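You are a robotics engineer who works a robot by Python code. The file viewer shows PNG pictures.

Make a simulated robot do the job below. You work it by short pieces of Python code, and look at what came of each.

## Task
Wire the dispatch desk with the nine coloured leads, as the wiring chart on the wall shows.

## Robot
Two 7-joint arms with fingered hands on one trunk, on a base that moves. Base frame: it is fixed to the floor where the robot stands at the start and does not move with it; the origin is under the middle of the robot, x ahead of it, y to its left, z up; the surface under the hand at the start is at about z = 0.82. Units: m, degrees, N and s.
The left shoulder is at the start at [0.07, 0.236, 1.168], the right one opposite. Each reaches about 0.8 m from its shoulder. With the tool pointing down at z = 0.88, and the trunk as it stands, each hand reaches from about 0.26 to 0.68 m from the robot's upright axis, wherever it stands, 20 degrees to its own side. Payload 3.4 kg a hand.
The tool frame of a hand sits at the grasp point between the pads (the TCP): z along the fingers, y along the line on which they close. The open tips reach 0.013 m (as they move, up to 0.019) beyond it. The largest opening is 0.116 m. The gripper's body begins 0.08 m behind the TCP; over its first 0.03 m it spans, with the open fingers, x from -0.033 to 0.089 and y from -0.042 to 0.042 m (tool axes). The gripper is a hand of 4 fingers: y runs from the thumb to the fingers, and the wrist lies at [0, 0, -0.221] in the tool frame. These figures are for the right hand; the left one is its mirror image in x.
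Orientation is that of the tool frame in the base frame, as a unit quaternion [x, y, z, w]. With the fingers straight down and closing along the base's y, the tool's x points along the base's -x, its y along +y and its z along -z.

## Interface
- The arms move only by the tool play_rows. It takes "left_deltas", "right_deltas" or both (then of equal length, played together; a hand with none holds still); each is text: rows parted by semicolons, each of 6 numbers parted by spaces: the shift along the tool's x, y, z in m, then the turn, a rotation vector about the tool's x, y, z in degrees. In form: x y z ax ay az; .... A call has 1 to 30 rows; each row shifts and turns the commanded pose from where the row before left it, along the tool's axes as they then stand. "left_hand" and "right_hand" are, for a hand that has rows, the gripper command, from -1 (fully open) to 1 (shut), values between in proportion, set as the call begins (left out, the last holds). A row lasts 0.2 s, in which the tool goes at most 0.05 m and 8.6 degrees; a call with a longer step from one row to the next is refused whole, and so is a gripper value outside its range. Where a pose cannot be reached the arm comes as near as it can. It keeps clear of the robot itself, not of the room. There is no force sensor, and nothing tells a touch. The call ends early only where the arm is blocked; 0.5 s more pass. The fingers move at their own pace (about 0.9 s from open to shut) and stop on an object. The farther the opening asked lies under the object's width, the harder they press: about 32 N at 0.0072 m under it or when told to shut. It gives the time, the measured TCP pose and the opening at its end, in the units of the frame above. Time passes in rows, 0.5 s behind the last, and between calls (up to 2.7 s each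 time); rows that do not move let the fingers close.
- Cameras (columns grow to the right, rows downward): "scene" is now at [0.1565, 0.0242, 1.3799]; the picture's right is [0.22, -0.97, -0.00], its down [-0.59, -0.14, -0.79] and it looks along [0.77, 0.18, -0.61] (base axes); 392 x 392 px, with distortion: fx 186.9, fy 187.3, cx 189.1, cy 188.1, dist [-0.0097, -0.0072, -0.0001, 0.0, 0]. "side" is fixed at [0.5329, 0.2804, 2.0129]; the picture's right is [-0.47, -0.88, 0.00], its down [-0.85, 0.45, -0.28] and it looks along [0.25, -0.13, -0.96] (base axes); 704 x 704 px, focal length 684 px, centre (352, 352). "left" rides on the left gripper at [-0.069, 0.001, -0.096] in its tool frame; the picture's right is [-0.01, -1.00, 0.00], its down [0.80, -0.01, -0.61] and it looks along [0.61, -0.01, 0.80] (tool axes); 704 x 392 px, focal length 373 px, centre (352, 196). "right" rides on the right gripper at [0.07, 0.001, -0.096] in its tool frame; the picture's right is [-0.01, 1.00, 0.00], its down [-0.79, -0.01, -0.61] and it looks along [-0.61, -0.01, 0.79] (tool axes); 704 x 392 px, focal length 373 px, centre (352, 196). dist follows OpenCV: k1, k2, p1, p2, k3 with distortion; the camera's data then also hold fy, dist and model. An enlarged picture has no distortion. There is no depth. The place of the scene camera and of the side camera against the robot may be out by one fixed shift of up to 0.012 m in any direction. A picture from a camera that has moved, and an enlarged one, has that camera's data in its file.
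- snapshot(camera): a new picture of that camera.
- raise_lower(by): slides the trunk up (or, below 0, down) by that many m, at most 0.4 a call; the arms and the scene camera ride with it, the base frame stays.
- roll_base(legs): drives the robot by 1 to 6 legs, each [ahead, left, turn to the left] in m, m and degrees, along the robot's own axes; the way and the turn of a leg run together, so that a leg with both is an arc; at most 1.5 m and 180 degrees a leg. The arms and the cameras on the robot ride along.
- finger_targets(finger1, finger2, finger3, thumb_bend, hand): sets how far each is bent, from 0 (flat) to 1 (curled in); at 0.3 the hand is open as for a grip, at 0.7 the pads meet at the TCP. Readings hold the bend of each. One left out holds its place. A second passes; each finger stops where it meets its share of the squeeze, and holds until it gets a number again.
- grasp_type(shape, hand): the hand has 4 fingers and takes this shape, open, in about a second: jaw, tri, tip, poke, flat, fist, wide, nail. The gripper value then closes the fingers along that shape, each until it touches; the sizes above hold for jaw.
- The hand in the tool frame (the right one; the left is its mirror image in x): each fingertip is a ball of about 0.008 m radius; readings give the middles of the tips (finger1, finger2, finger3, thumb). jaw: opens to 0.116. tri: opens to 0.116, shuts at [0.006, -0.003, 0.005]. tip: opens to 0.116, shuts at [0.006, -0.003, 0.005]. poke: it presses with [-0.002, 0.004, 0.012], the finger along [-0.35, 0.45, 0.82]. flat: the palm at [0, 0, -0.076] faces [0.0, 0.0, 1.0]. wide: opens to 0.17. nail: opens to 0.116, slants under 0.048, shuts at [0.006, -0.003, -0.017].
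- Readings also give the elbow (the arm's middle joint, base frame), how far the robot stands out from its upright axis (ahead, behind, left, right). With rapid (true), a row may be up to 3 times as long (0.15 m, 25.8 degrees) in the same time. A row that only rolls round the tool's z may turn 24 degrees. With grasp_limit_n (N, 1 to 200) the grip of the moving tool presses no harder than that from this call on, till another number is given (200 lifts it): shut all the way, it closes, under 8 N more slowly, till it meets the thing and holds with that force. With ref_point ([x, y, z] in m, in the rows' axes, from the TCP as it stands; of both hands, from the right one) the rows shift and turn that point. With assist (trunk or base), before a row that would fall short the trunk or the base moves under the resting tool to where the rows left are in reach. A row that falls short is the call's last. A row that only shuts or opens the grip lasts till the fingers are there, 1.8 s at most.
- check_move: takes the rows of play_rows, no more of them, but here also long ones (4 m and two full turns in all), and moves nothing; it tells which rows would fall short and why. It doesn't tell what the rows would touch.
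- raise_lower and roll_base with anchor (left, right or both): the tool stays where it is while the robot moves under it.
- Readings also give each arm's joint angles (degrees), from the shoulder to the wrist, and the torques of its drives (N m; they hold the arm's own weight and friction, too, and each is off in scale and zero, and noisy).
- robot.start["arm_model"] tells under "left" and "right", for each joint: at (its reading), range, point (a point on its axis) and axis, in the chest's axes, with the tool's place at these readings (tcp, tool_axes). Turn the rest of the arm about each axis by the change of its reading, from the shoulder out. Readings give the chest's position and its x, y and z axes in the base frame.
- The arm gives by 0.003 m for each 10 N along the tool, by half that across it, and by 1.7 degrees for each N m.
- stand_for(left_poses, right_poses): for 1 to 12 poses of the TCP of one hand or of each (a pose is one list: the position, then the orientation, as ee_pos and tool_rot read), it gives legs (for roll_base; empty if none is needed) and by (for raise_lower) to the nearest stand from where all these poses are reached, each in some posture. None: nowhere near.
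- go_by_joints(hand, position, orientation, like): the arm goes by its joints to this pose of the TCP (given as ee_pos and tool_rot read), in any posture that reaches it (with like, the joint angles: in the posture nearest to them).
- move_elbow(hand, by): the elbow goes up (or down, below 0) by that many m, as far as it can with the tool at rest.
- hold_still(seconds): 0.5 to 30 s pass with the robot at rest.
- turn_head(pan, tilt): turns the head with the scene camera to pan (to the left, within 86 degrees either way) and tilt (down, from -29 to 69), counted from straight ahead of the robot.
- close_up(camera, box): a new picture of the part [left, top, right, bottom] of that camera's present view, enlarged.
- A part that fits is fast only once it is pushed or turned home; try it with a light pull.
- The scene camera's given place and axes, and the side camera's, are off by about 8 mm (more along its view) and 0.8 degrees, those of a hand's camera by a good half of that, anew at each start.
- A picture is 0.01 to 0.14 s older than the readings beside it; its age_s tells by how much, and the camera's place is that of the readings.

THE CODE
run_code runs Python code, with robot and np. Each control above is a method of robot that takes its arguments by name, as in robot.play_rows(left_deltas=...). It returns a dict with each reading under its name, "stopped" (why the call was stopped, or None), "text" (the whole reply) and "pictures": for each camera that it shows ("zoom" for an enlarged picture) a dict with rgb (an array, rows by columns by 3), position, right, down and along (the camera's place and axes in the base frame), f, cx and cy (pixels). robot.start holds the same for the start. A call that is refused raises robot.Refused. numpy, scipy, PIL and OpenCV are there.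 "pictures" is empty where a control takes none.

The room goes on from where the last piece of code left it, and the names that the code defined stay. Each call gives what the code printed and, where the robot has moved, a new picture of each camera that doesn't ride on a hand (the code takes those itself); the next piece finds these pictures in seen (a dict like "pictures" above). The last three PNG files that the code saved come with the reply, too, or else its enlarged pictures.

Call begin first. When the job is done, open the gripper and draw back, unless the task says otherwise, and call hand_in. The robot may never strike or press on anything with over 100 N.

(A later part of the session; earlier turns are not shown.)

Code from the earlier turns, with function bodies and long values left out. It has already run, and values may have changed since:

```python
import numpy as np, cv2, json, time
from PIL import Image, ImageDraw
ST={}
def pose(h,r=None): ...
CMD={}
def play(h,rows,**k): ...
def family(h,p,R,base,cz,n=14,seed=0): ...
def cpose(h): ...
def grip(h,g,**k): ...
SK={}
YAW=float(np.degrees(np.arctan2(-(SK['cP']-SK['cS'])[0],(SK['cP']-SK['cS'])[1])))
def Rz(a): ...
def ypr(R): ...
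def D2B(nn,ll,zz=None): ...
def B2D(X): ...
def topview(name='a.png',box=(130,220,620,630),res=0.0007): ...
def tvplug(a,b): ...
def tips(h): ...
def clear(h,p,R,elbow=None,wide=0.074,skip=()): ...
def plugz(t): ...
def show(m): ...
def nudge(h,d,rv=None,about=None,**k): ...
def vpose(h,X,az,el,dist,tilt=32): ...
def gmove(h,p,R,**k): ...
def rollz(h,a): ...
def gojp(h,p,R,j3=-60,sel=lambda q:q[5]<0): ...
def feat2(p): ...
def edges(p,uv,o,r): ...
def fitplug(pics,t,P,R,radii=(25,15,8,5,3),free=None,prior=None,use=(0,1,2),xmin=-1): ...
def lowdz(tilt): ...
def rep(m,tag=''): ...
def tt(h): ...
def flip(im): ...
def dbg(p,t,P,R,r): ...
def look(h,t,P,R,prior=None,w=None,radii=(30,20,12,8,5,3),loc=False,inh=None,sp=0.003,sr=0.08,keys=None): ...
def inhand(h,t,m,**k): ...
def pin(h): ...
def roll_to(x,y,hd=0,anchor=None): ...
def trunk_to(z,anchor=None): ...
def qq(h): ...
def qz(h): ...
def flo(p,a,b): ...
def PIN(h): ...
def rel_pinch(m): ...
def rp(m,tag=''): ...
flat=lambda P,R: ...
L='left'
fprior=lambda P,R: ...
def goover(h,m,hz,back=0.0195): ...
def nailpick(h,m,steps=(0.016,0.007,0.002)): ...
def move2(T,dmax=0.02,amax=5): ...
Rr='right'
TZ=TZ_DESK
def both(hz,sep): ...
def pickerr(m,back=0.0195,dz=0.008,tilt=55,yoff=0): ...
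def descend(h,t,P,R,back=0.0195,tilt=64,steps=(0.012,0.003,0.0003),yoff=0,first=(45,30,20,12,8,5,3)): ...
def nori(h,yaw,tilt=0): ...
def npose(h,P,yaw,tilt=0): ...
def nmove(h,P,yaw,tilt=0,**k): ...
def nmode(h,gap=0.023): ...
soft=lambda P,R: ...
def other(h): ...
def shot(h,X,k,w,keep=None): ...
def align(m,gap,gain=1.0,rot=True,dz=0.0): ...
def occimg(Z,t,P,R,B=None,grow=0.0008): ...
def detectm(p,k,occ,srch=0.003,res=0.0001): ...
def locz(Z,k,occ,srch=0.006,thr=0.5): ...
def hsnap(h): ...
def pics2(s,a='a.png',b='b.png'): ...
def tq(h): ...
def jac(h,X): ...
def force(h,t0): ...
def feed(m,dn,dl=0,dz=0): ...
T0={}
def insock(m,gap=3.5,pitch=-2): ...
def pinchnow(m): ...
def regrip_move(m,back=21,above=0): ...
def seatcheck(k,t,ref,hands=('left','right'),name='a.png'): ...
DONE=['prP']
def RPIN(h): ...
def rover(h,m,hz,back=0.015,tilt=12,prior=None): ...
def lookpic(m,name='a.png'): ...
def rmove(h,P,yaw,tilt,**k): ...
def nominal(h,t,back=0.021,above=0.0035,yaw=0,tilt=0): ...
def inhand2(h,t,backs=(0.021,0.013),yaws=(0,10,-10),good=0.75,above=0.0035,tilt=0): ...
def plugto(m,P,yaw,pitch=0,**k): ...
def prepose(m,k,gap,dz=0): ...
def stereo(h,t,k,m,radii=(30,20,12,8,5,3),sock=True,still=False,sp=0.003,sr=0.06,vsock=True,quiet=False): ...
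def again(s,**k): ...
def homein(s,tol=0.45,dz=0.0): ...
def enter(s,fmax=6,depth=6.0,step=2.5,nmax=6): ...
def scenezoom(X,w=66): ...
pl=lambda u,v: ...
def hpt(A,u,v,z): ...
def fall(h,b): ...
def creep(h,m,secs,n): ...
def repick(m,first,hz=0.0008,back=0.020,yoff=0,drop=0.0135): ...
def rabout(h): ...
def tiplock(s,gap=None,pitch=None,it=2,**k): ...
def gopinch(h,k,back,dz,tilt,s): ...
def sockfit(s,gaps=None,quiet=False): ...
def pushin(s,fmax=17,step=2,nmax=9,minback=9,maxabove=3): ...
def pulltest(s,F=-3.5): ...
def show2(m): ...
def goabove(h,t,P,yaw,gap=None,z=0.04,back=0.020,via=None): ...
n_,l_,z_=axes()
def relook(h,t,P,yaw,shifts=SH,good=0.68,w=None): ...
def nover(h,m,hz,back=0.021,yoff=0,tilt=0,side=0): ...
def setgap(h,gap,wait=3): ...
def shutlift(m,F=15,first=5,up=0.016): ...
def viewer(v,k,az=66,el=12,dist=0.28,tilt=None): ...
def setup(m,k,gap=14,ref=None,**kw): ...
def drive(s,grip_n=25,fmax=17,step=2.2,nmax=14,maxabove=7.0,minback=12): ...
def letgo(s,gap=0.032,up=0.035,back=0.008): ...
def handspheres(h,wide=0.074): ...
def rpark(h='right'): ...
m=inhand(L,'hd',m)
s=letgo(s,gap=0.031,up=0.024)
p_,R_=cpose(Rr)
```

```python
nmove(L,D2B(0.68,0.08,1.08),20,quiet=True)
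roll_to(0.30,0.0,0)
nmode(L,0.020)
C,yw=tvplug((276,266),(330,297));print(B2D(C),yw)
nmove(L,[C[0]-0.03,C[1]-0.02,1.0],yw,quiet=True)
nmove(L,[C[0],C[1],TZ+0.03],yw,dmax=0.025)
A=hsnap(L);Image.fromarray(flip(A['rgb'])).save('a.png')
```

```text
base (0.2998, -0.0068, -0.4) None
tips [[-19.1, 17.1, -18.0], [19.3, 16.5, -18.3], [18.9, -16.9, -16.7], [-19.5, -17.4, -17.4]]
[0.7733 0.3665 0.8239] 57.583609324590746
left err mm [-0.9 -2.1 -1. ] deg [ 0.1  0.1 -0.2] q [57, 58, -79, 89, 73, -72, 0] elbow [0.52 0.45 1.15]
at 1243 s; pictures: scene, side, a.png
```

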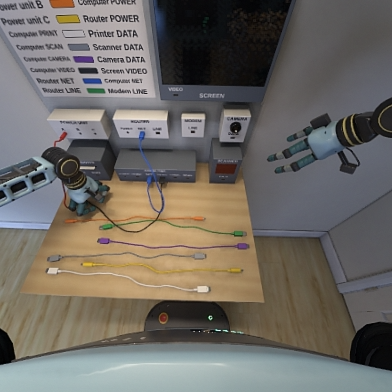

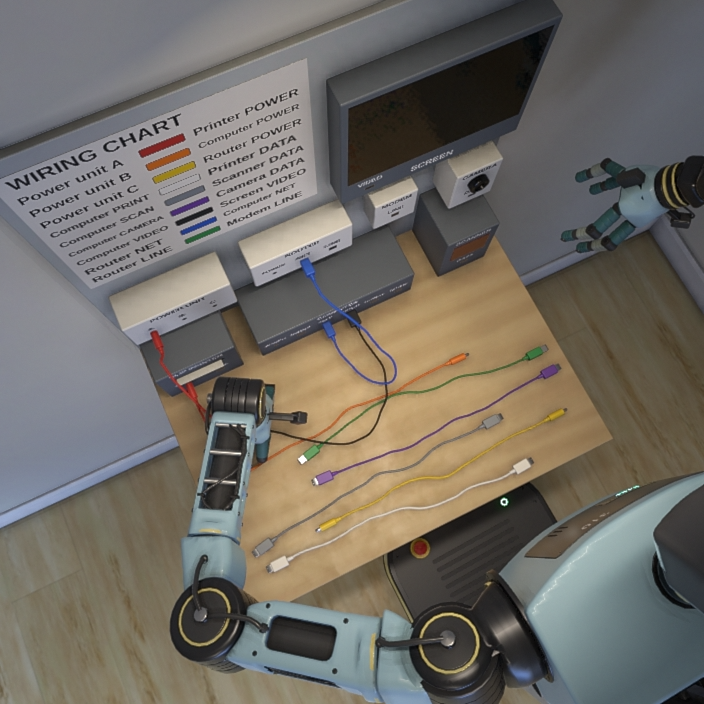

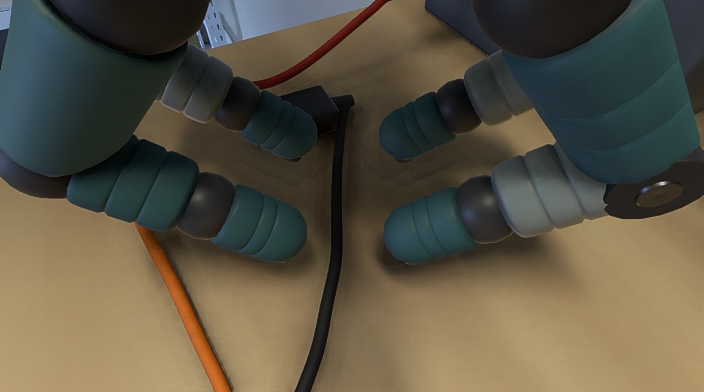

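```python
lat=Rz(yw)[:,1]
nudge(L,0.003*lat+[0,0,TZ+0.0098-pin(L)[2]],dmax=0.006)
grip(L,1,grasp_limit_n=6);play(L,[[0]*6]*2);print((tips(L)*1000).round(1).tolist())
nudge(L,0.002*z_-0.04*l_-0.01*n_,rv=np.radians(5)*z_,dmax=0.006)
A=hsnap(L);Image.fromarray(flip(A['rgb'])).save('b.png')
nudge(L,-0.05*l_-0.012*n_,rv=np.radians(5)*z_,dmax=0.006)
A=hsnap(L);Image.fromarray(flip(A['rgb'])).save('a.png');print(B2D(pin(L)))
```

```text
[[-18.6, 6.9, -16.5], [18.7, 6.7, -15.9], [19.3, -5.9, -15.5], [-19.5, -5.2, -15.7]]
[0.7494 0.2785 0.8301]
at 1252 s; pictures: scene, side, b.png, a.png
```

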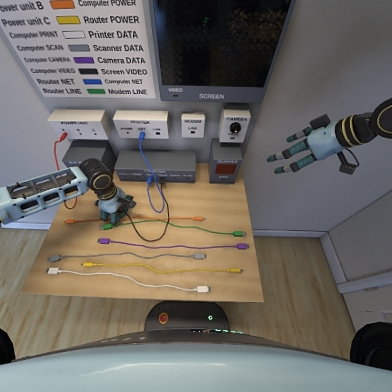

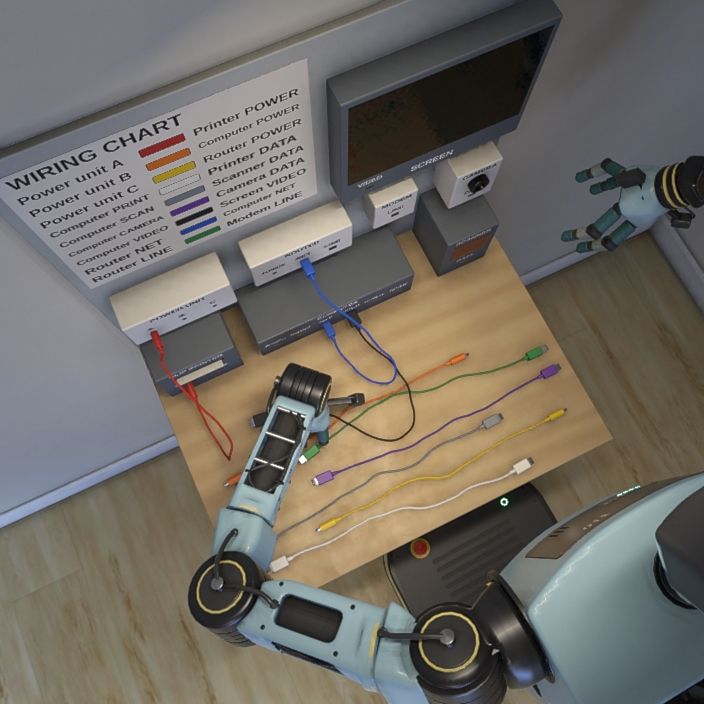

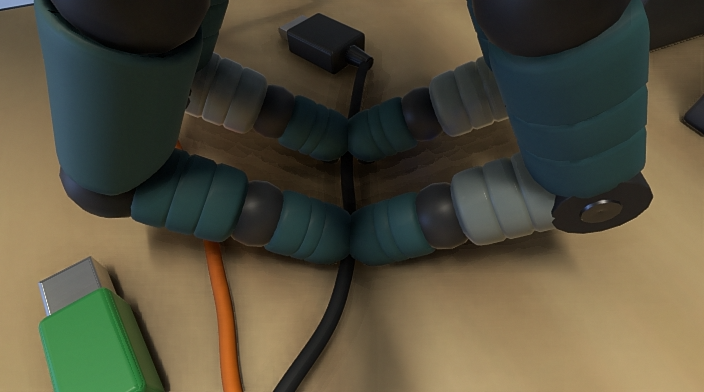

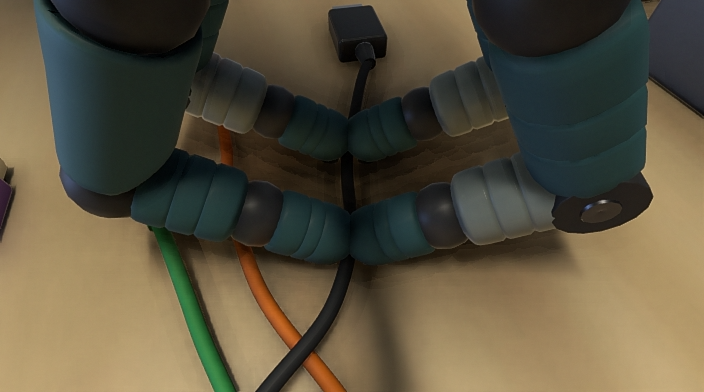

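```python
A=hsnap(L);P=hpt(A,355,14,plugz('hd')+0.003);Q=hpt(A,366,56,plugz('hd'));yw=np.degrees(np.arctan2(*(P-Q)[[1,0]]));print(B2D(P),yw)
grip(L,1-2*0.029/0.116,grasp_limit_n=200);play(L,[[0]*6]*3)
nudge(L,0.03*z_,dmax=0.01)
G=P-0.03*Rz(yw)[:,0];G[2]=TZ+0.045;nmove(L,G,yw,quiet=True)
m=relook(L,'hd',P,yw,w=260);lookpic(m)
```

```text
[0.7781 0.3522 0.8272] 77.23682415661334
q [0.83] nl [0.7779 0.3557] yaw 81.0 pinch [34.5 -1.6 40. ]
at 1256 s; pictures: scene, side, a.png
```

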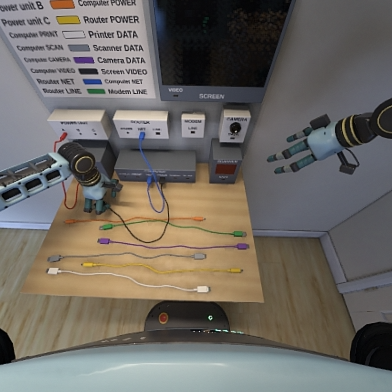

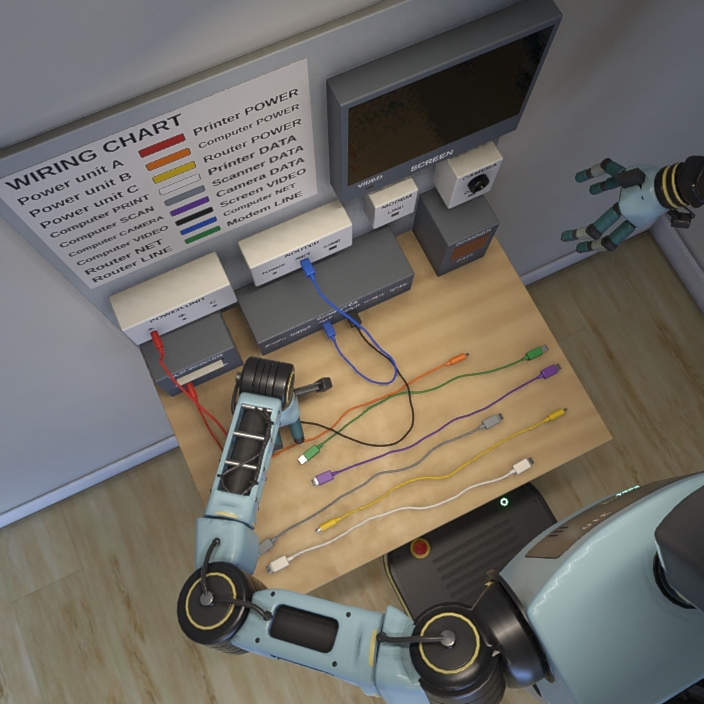

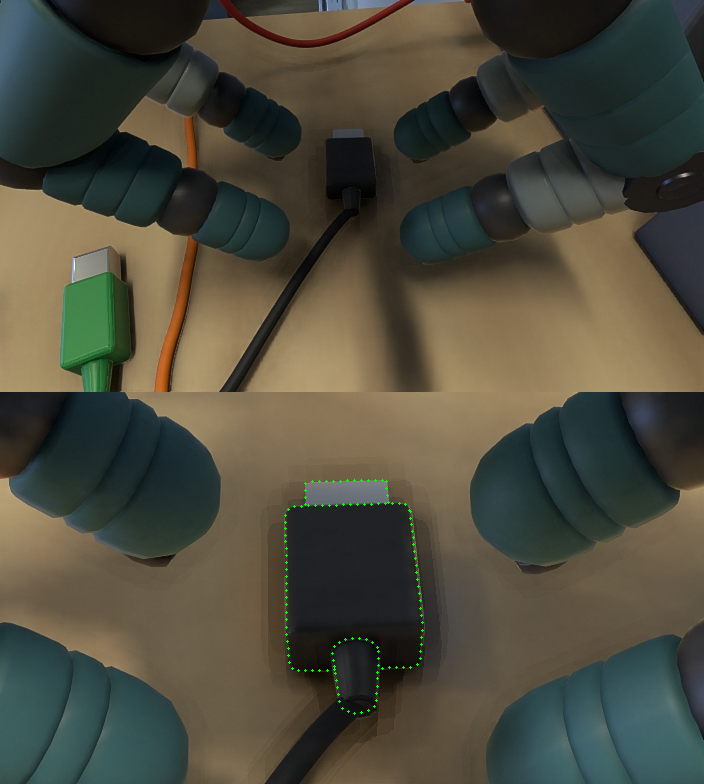

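```python
for hz in (0.017,0.007,0.003):
    m=nover(L,m,hz,back=0.022)
lookpic(m,'b.png')
m=shutlift(m,F=22);lookpic(m)
```

```text
q [0.87] nl [0.7762 0.3564] yaw 81.0 pinch [22.9  1.5 15. ]
q [0.88] nl [0.7764 0.3563] yaw 81.0 pinch [20.5 -0.1  7.7]
q [0.9] nl [0.7767 0.3571] yaw 80.2 pinch [21.2  0.2  5.4]
[[-18.9, 10.7, -18.4], [19.0, 17.9, -17.6], [18.8, -18.3, -18.0], [-19.5, -11.0, -18.1]]
[[-18.9, 6.1, -16.6], [18.9, 15.8, -17.8], [19.0, -14.8, -19.1], [-18.5, -4.6, -16.4]]
in hand q [0.93] pinch [22.79  0.51  5.53] yaw/pitch/roll in hand [ 3.63 -3.82  0.3 ]
at 1263 s; pictures: scene, side, b.png, a.png
```

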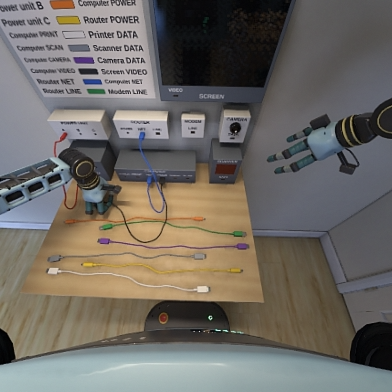

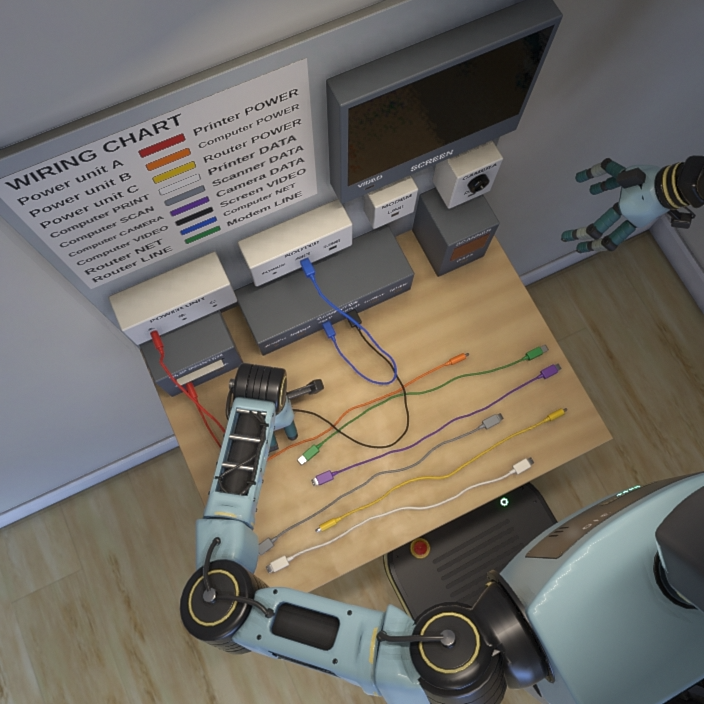

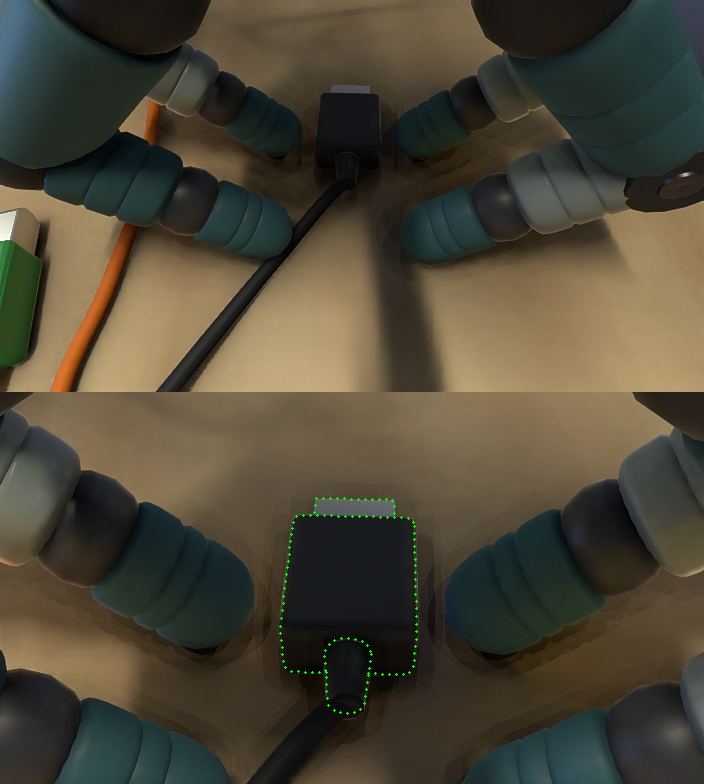

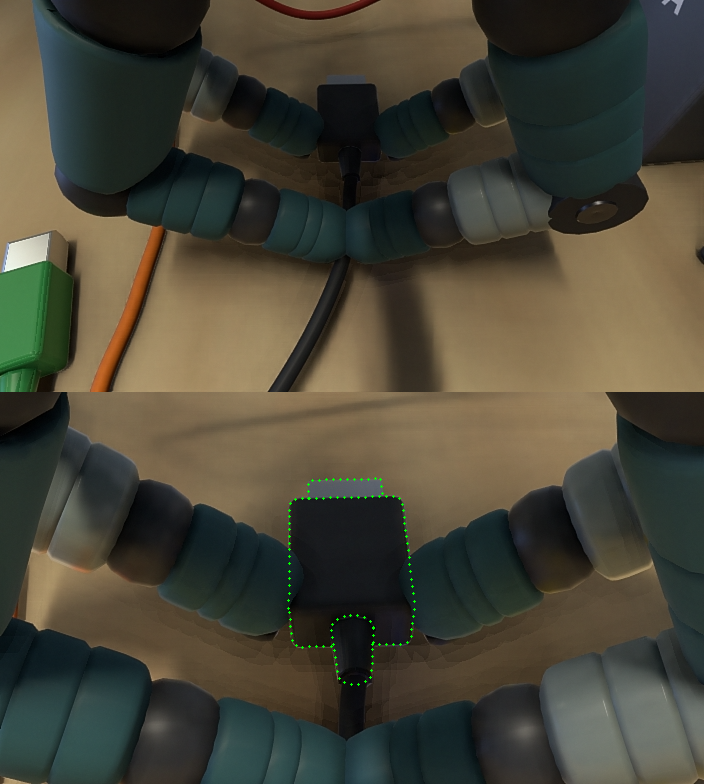

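```python
T0[L]=tq(L)
nudge(L,-0.014*z_,dmax=0.006);setgap(L,0.028)
m=relook(L,'hd',m['P'],ypr(m['R'])[0]);print(force(L,T0[L]))
for hz in (0.008,0.005,0.0035):
    m=nover(L,m,hz,back=0.0215,tilt=6,yoff=-2);print((tips(L)*1000).round(1).tolist(),force(L,T0[L]))
    if rel_pinch(m)[2]<5.3: break
lookpic(m,'b.png')
m=shutlift(m,F=15,up=0.02);lookpic(m)
```

```text
q [0.77] nl [0.7838 0.3579] yaw 64.4 pinch [25.   0.9  4.7]
[-0.2  0.6 -6.9]
q [0.85] nl [0.7889 0.3593] yaw 54.6 pinch [24.5  2.   7.9]
[[-19.2, 23.1, -18.1], [19.3, 22.0, -17.1], [18.9, -22.0, -16.1], [-18.4, -20.5, -17.5]] [  0.1   4.1 -10.6]
q [0.91] nl [0.788  0.3589] yaw 54.7 pinch [22.7  2.   8.9]
[[-19.1, 23.0, -17.8], [19.3, 22.0, -17.1], [18.9, -22.0, -16.1], [-18.4, -21.0, -17.8]] [ -1.    8.4 -22.6]
left err mm [ -3.7   3.7 -10.4] deg [ 1.3 -0.2 -0.4] q [56, 54, -82, 90, 64, -70, 3] elbow [0.53 0.44 1.15]
["left joints allow a turn about the tool's z of: [180.0, -170.0]"]
Traceback (most recent call last):
  File "code166", line 5, in <module>
    m=nover(L,m,hz,back=0.0215,tilt=6,yoff=-2);print((tips(L)*1000).round(1).tolist(),force(L,T0[L]))
RuntimeError: move fell short
at 1269 s; pictures: scene, side, 2345_zoom.png, 2348_zoom.png, 2351_zoom.png
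```

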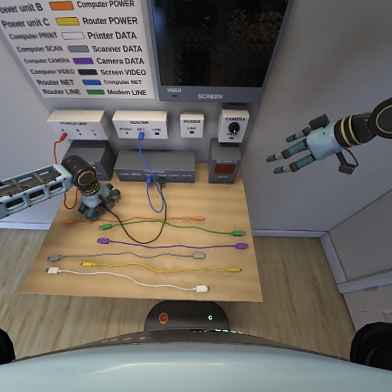

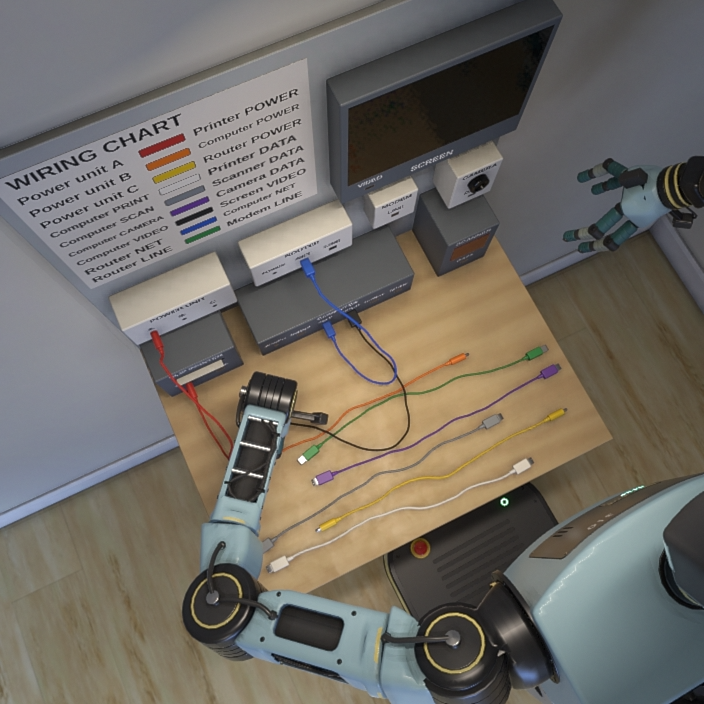

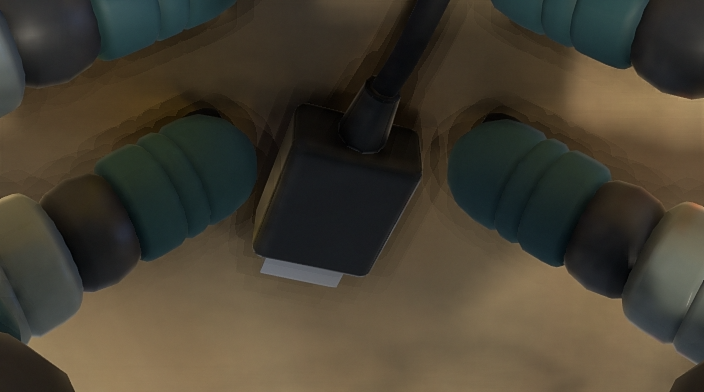

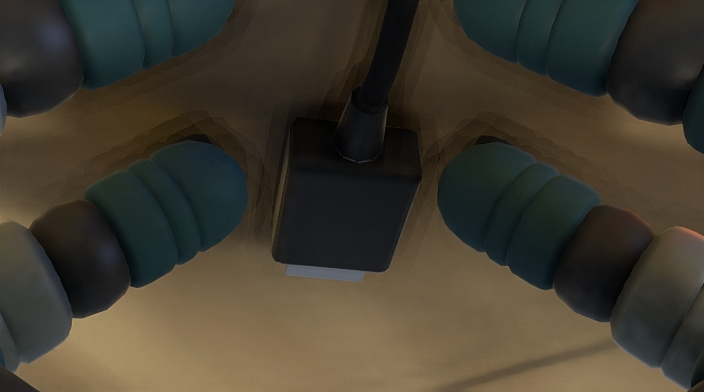

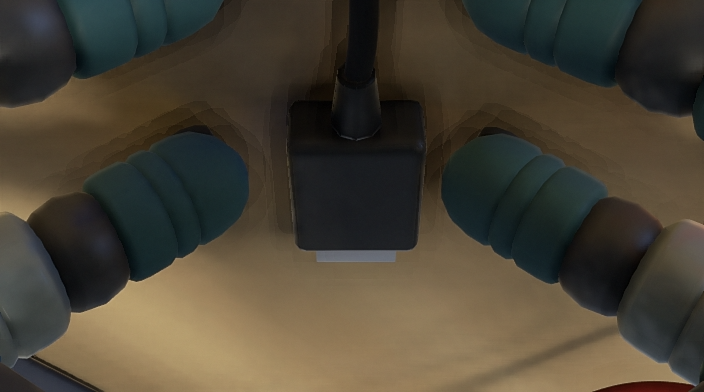

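```python
print(force(L,T0[L]))
CMD.pop(L,None);p0=pin(L)
play(L,[list(pose(L)[1].T@np.array([0,0,0.008]))+[0,0,0]]*3);CMD.pop(L,None)
print(force(L,T0[L]),((pin(L)-p0)*1000).round(1))
m=relook(L,'hd',m['P'],ypr(m['R'])[0]);lookpic(m)
```

```text
[ -0.7  11.3 -34.7]
[ 1.   1.1 -2.8] [-5.6  4.5 12.6]
q [0.91] nl [0.7886 0.3592] yaw 54.5 pinch [19.  -6.  19.2]
at 1270 s; pictures: scene, side, a.png
```

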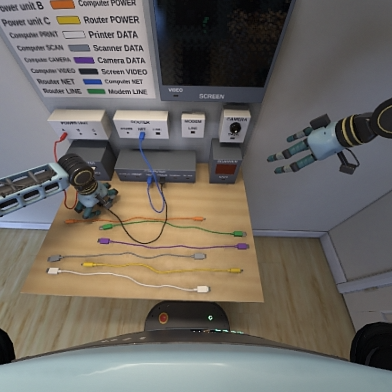

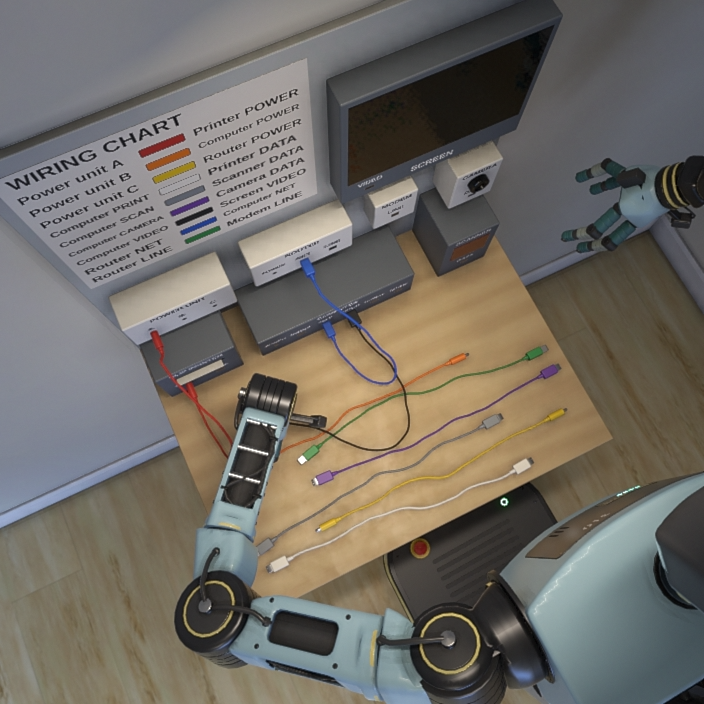

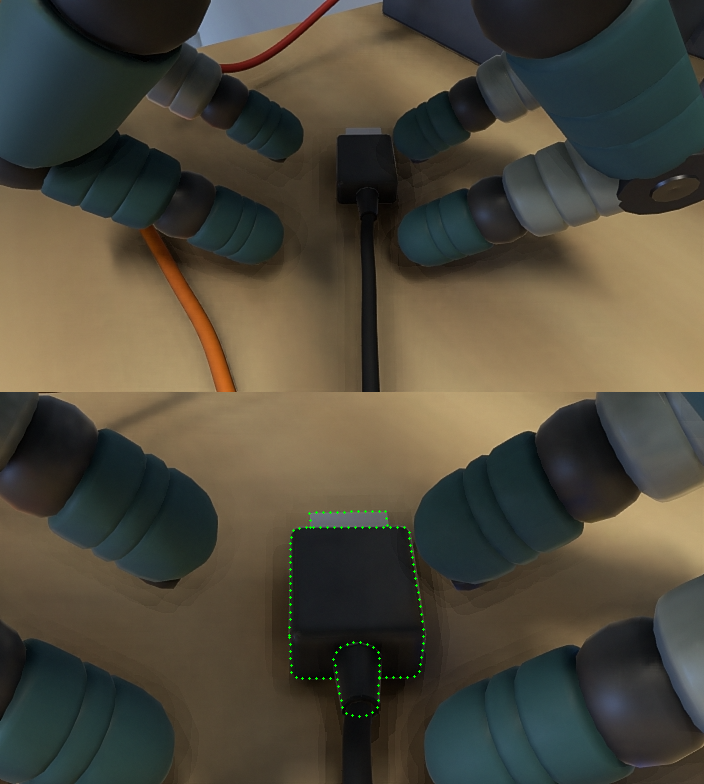

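```python
lib40='''
def ndown(m,back=0.0205,tilt=0,yoff=0,hover=(0.016,0.0085),side=0,press=2.0):
    """down to the desk in small steps, until the nails just stand on it"""
    h=m['h'];low=0.0098+0.038*np.sin(np.radians(max(tilt,0)))-(plugz(m['t'])-TZ)
    for hz in hover: m=nover(h,m,max(hz,low+0.003),back=back,tilt=tilt,yoff=yoff,side=side)
    t0=tq(h);r=rel_pinch(m)[2]/1000
    m=nover(h,m,max(low,r-0.004),back=back,tilt=tilt,yoff=yoff,side=side)
    for i in range(4):
        F=force(h,t0)[2];print('   Fz',F)
        if F<-press: break
        nudge(h,[0,0,-0.0011],dmax=0.003)
    return relook(h,m['t'],m['P'],ypr(m['R'])[0])
'''
open('lib40.py','w').write(lib40);exec(lib40)
setgap(L,0.033);setgap(L,0.029)
m=relook(L,'hd',m['P'],ypr(m['R'])[0])
m=ndown(m,back=0.0215,tilt=1.5)
m=shutlift(m,F=16,up=0.02);lookpic(m)
```

```text
q [0.87] nl [0.7886 0.3593] yaw 54.6 pinch [19.  -5.6 19.1]
q [0.89] nl [0.7883 0.3586] yaw 54.6 pinch [21.7  1.4 17.1]
q [0.92] nl [0.7886 0.359 ] yaw 54.6 pinch [21.6  0.8  8.1]
q [0.92] nl [0.7892 0.359 ] yaw 54.5 pinch [21.8  0.5  6.4]
   Fz -5.2
q [0.92] nl [0.7893 0.3591] yaw 54.5 pinch [21.9  0.5  6.5]
[[-18.3, 14.3, -17.5], [18.8, 16.9, -17.7], [18.4, -16.6, -17.2], [-19.6, -13.9, -18.5]]
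[[-19.2, 7.0, -17.8], [19.3, 15.7, -18.2], [18.7, -16.7, -18.7], [-18.5, -5.0, -17.4]]
in hand q [0.92] pinch [21.52 -0.5   6.01] yaw/pitch/roll in hand [ 2.77  3.25 -0.22]
at 1279 s; pictures: scene, side, a.png
```

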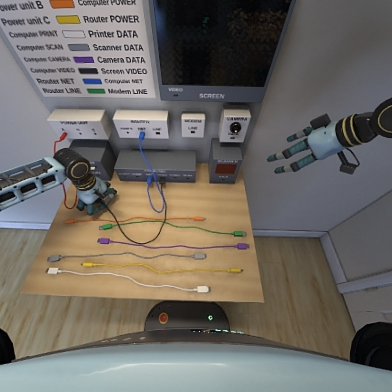

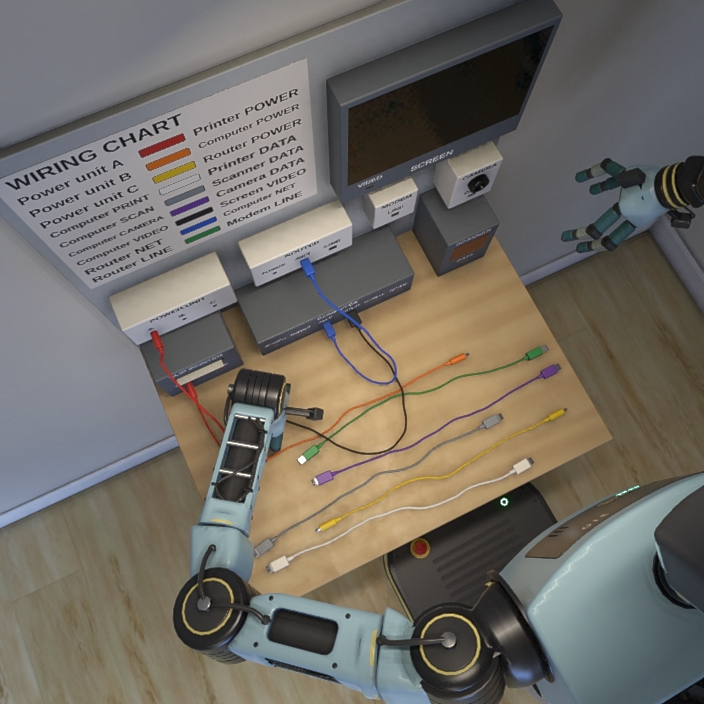

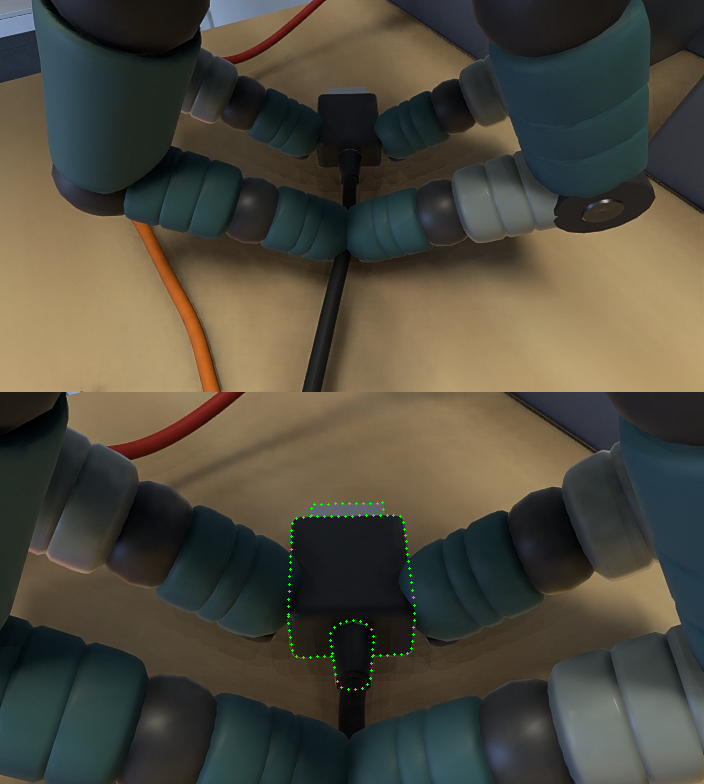

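```python
m=creep(L,m,5,3)
X=SK['scr']-0.015*n_
for by,cz in ((-0.2,1.36),(-0.25,1.38),(-0.2,1.42)):
    b_=(0.30,by,-0.5)
    print(by,cz,[(np.round(f[0]).astype(int).tolist(),round(f[1])) for f in family(L,*prepose(m,'scr',-9),b_,cz,n=6) if f[0][5]<0 and -110<f[0][2]<-50])
    print('   ',[(np.round(f[0]).astype(int).tolist(),round(f[1])) for f in family(Rr,*vpose(Rr,X,66,5,0.28,tilt=30),b_,cz,n=6) if f[0][5]<0 and -110<f[0][2]<-50])
print(clear(L,*prepose(m,'scr',-9.3)))
```

```text
1284.1 [0.89] rear uv [354.  233.8] [21.13 -0.49  5.62] [ 15.7 -16.7]
1289.4 [0.89] rear uv [354.1 233.9] [21.06 -0.47  5.55] [ 15.7 -16.7]
1294.7 [0.9] rear uv [354.  233.9] [21.06 -0.48  5.55] [ 15.7 -16.7]
-0.2 1.36 [([96, 31, -104, 62, 98, -80, -64], 35), ([81, 31, -78, 62, 78, -90, -64], 25), ([68, 26, -52, 62, 57, -101, -69], 14)]
    [([92, 14, -104, 74, 101, -48, -99], 37), ([74, 14, -78, 74, 78, -64, -100], 37), ([57, 7, -52, 74, 56, -79, -106], 30)]
-0.25 1.38 [([93, 36, -104, 62, 97, -78, -70], 37), ([79, 36, -78, 62, 78, -88, -70], 27), ([66, 31, -52, 62, 59, -98, -74], 17)]
    [([89, 4, -104, 64, 100, -47, -99], 27), ([73, 4, -78, 64, 75, -62, -100], 27), ([57, -3, -52, 64, 51, -76, -107], 20)]
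-0.2 1.42 [([89, 30, -104, 60, 95, -74, -65], 41), ([75, 30, -78, 60, 75, -85, -66], 30), ([63, 25, -52, 60, 54, -95, -70], 20)]
    [([85, 13, -104, 70, 96, -44, -101], 36), ([67, 13, -78, 70, 74, -59, -103], 36), ([51, 5, -52, 70, 52, -74, -111], 28)]
[(-3.8, 'screen', 17), (35.8, 'wall', 17), (69.9, 'router', 3)]
at 1295 s; pictures: scene, side, 2384_zoom.png, 2388_zoom.png, 2392_zoom.png
```

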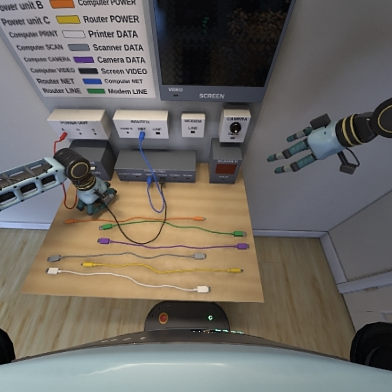

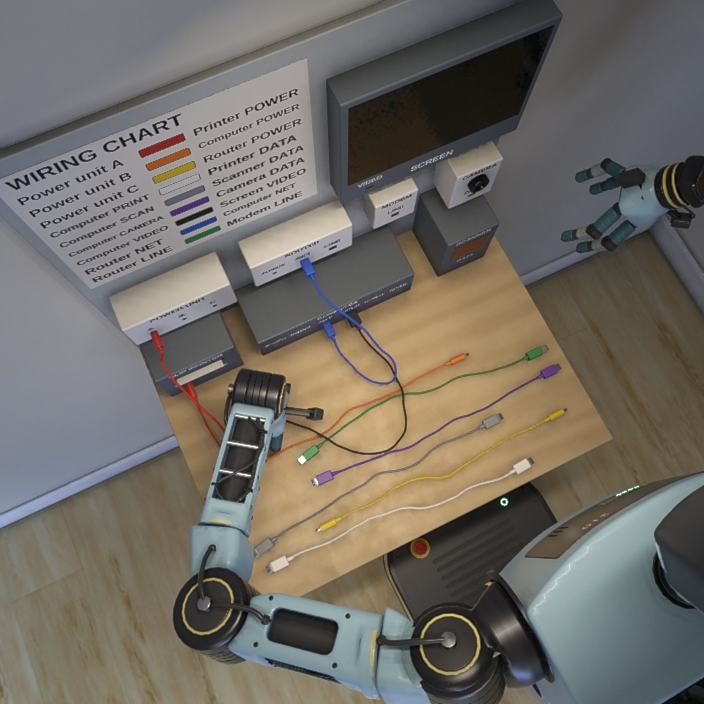

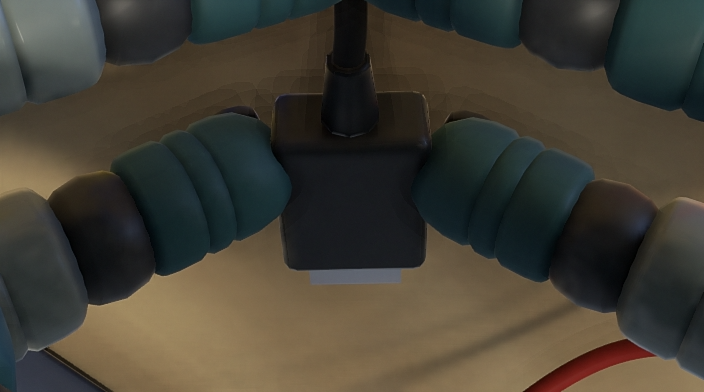

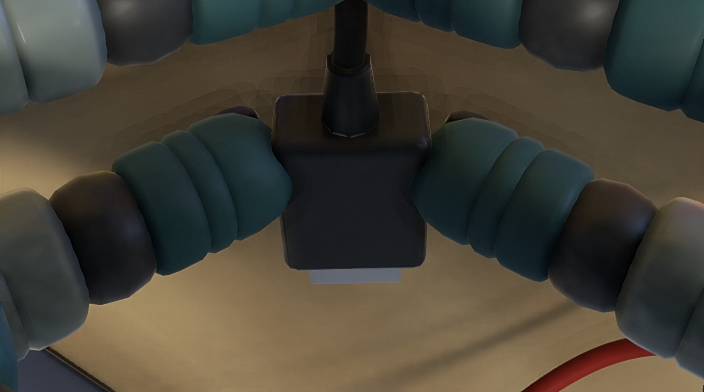

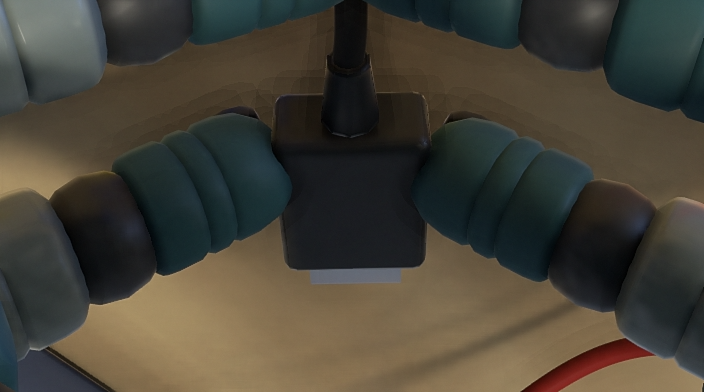

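```python
plugto(m,D2B(0.76,0.34,0.89),50,dmax=0.015,quiet=True)
plugto(m,D2B(0.73,0.27,0.94),15,dmax=0.02,amax=6,quiet=True)
trunk_to(1.36);roll_to(0.305,-0.2,0)
plugto(m,D2B(0.86,0.06,1.137),YAW,dmax=0.02,amax=6)
m=inhand(L,'hd',m);rp(m);lookpic(m)
```

```text
base (0.3049, -0.193, -0.7) None
left err mm [-1.  -1.4 -1. ] deg [ 0.1 -0.3 -0.3] q [77, 48, -75, 96, 79, -93, -49] elbow [0.58 0.23 1.32]
 q [0.91] P [0.8625 0.0213 1.1371] ypr [-2.78  0.3   0.52] pinch back/side/above [20.32 -0.52  4.98] tips [[15.7, -18.2], [-16.7, -18.7]]
at 1305 s; pictures: scene, side, a.png
```

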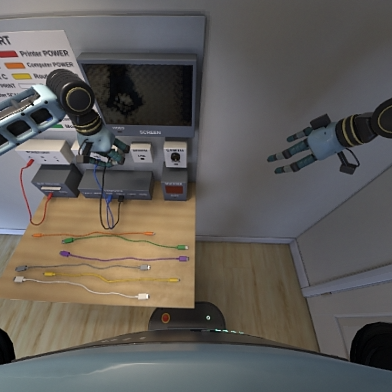

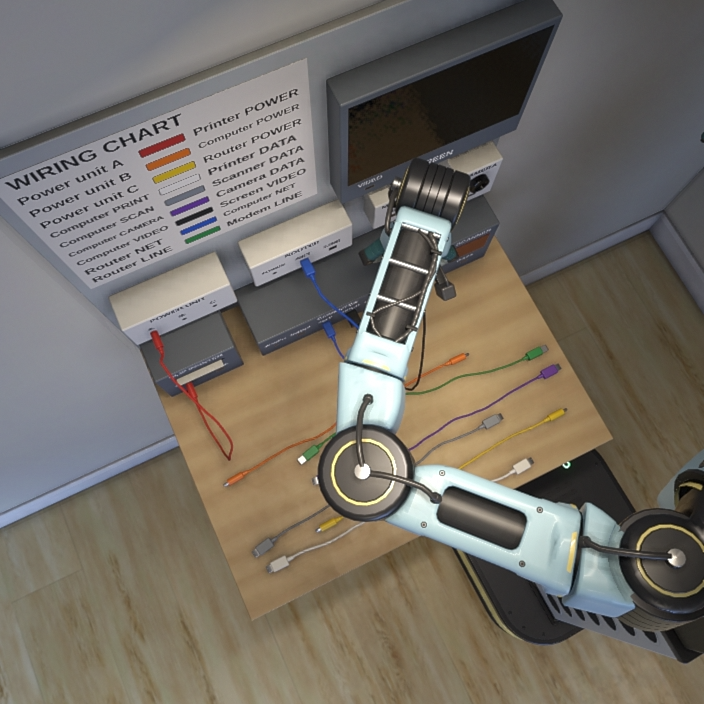

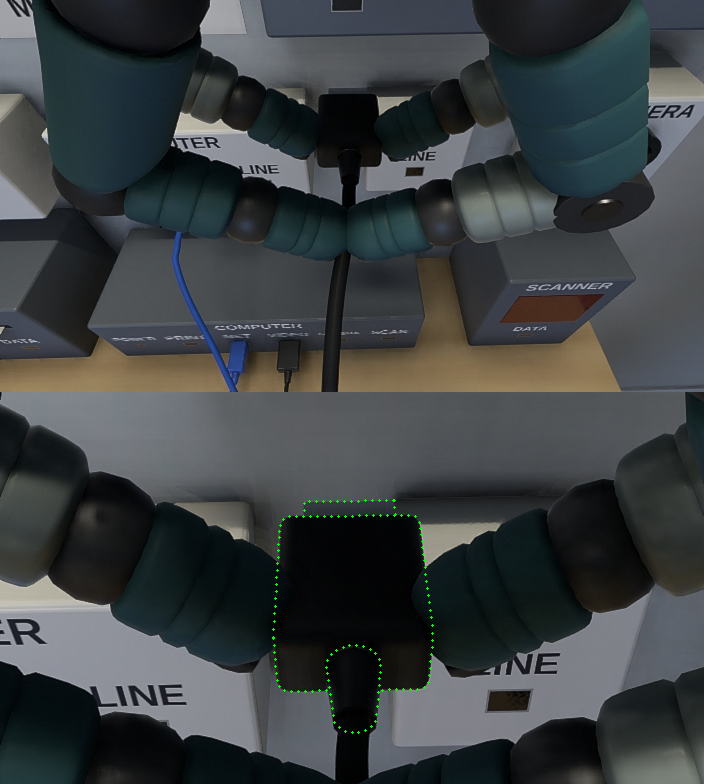

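```python
play(L,[[0]*6],grasp_limit_n=21)
m=inhand(L,'hd',m);rp(m)
s=setup(m,'scr',gap=16,ref='mL',el=5,tilt=30)
s=homein(s)
pics2(s,b='b.png');print(clear(L,*pose(L)),np.degrees(np.arcsin(pose(L)[1][:,2]@n_)),ST['left_elbow'])
```

```text
q [0.91] P [0.8623 0.0213 1.1373] ypr [-2.97  0.29  0.47] pinch back/side/above [20.31 -0.49  4.67] tips [[14.9, -18.3], [-15.9, -18.5]]
viewer [ 0.87  -0.1    1.113] [(9.0, 'camera', 2), (13.0, 'screen', 1)]
left [-1.3 -1.4  0.9] [ 0.2  0.  -0.2] [79, 38, -76, 76, 78, -91, -57]
right [-1.4  1.1  0.4] [ 0.2 -0.   0. ] [69, 15, -70, 78, 72, -69, -100]
q [0.7, 0.66] sock 0.68 0.63 True tip [-15.2  -0.1  -0.5] ypr [ 0.2 -0.4 -0.6] pinch [18.8 -0.4  3.8]
q [0.67, 0.54] sock 0.72 0.59 True tip [-8.6  0.2  0.6] ypr [ 0.1  0.2 -0.9] pinch [19.1 -0.5  3.7]
q [0.78, 0.47] sock 0.55 False True tip [-2.3 -1.  -0.3] ypr [-0.1  0.4 -0.6] pinch [19.8 -0.4  4.3]
q [0.79, 0.46] sock 0.61 False True tip [-2.5 -0.5 -0.2] ypr [-0.1  0.4 -0.6] pinch [19.9 -0.4  4.3]
q [0.8, 0.27] sock 0.63 False True tip [-3.2  0.2  0.1] ypr [-0.2  0.3 -0.5] pinch [20.2 -0.4  4.6]
Traceback (most recent call last):
  File "code171", line 4, in <module>
    s=homein(s)
RuntimeError: poor view
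at 1314 s; pictures: scene, side, 2440_zoom.png, 2441_zoom.png, 2442_zoom.png
```

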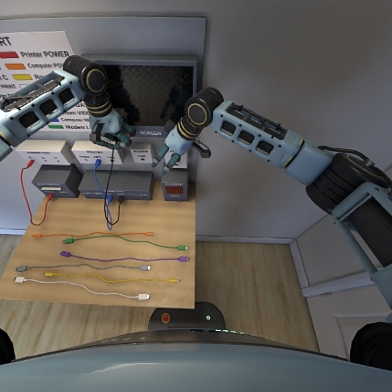

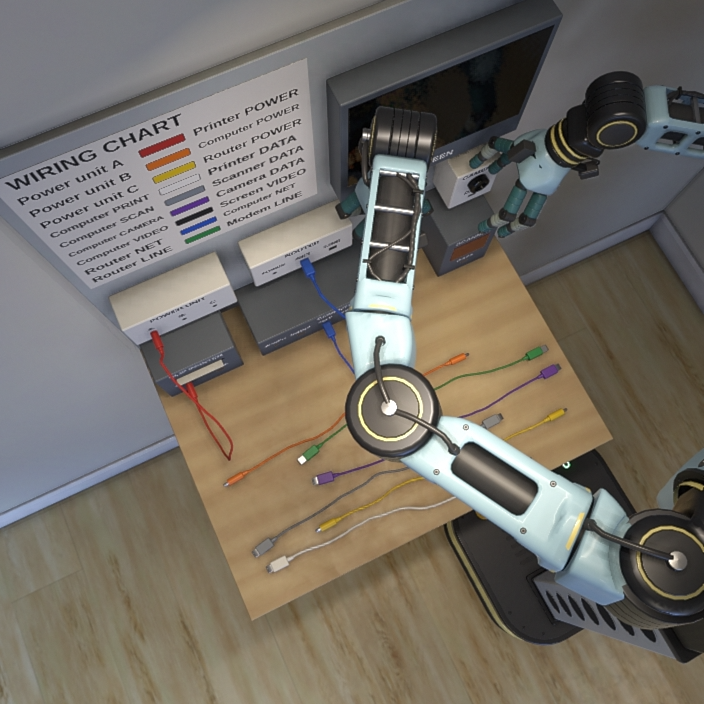

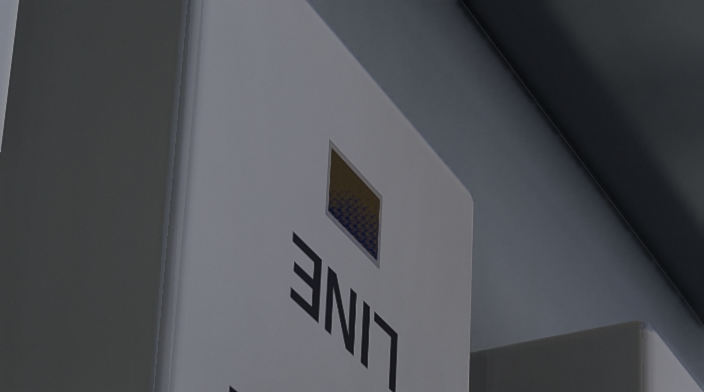

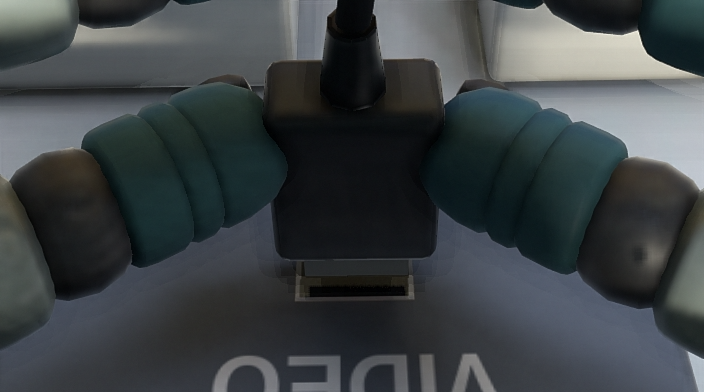

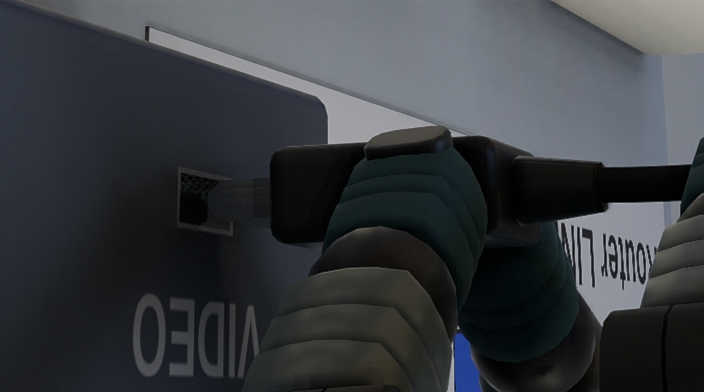

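```python
s=again(s,vsock=False,radii=(30,20,12,8,5,3))
def bright(im,g=0.65): return (255*(im/255.)**g).astype(np.uint8)
Image.fromarray(bright(np.vstack(show2(s)))).save('a.png')
V=s['V'];Image.fromarray(bright(flip(V['rgb']))).save('b.png')
print(clear(L,*pose(L)),np.degrees(np.arcsin(pose(L)[1][:,2]@n_)),ST['left_elbow'])
```

```text
q [0.78, 0.35] sock 0.63 False True tip [-3.1  0.2  0. ] ypr [-0.3  0.1 -1.1] pinch [20.3 -0.4  4.7]
[(6.7, 'screen', 17), (46.3, 'wall', 17), (70.9, 'router', 3)] 3.893723728896346 [0.616, 0.1717, 1.3266]
at 1314 s; pictures: a.png, b.png
```

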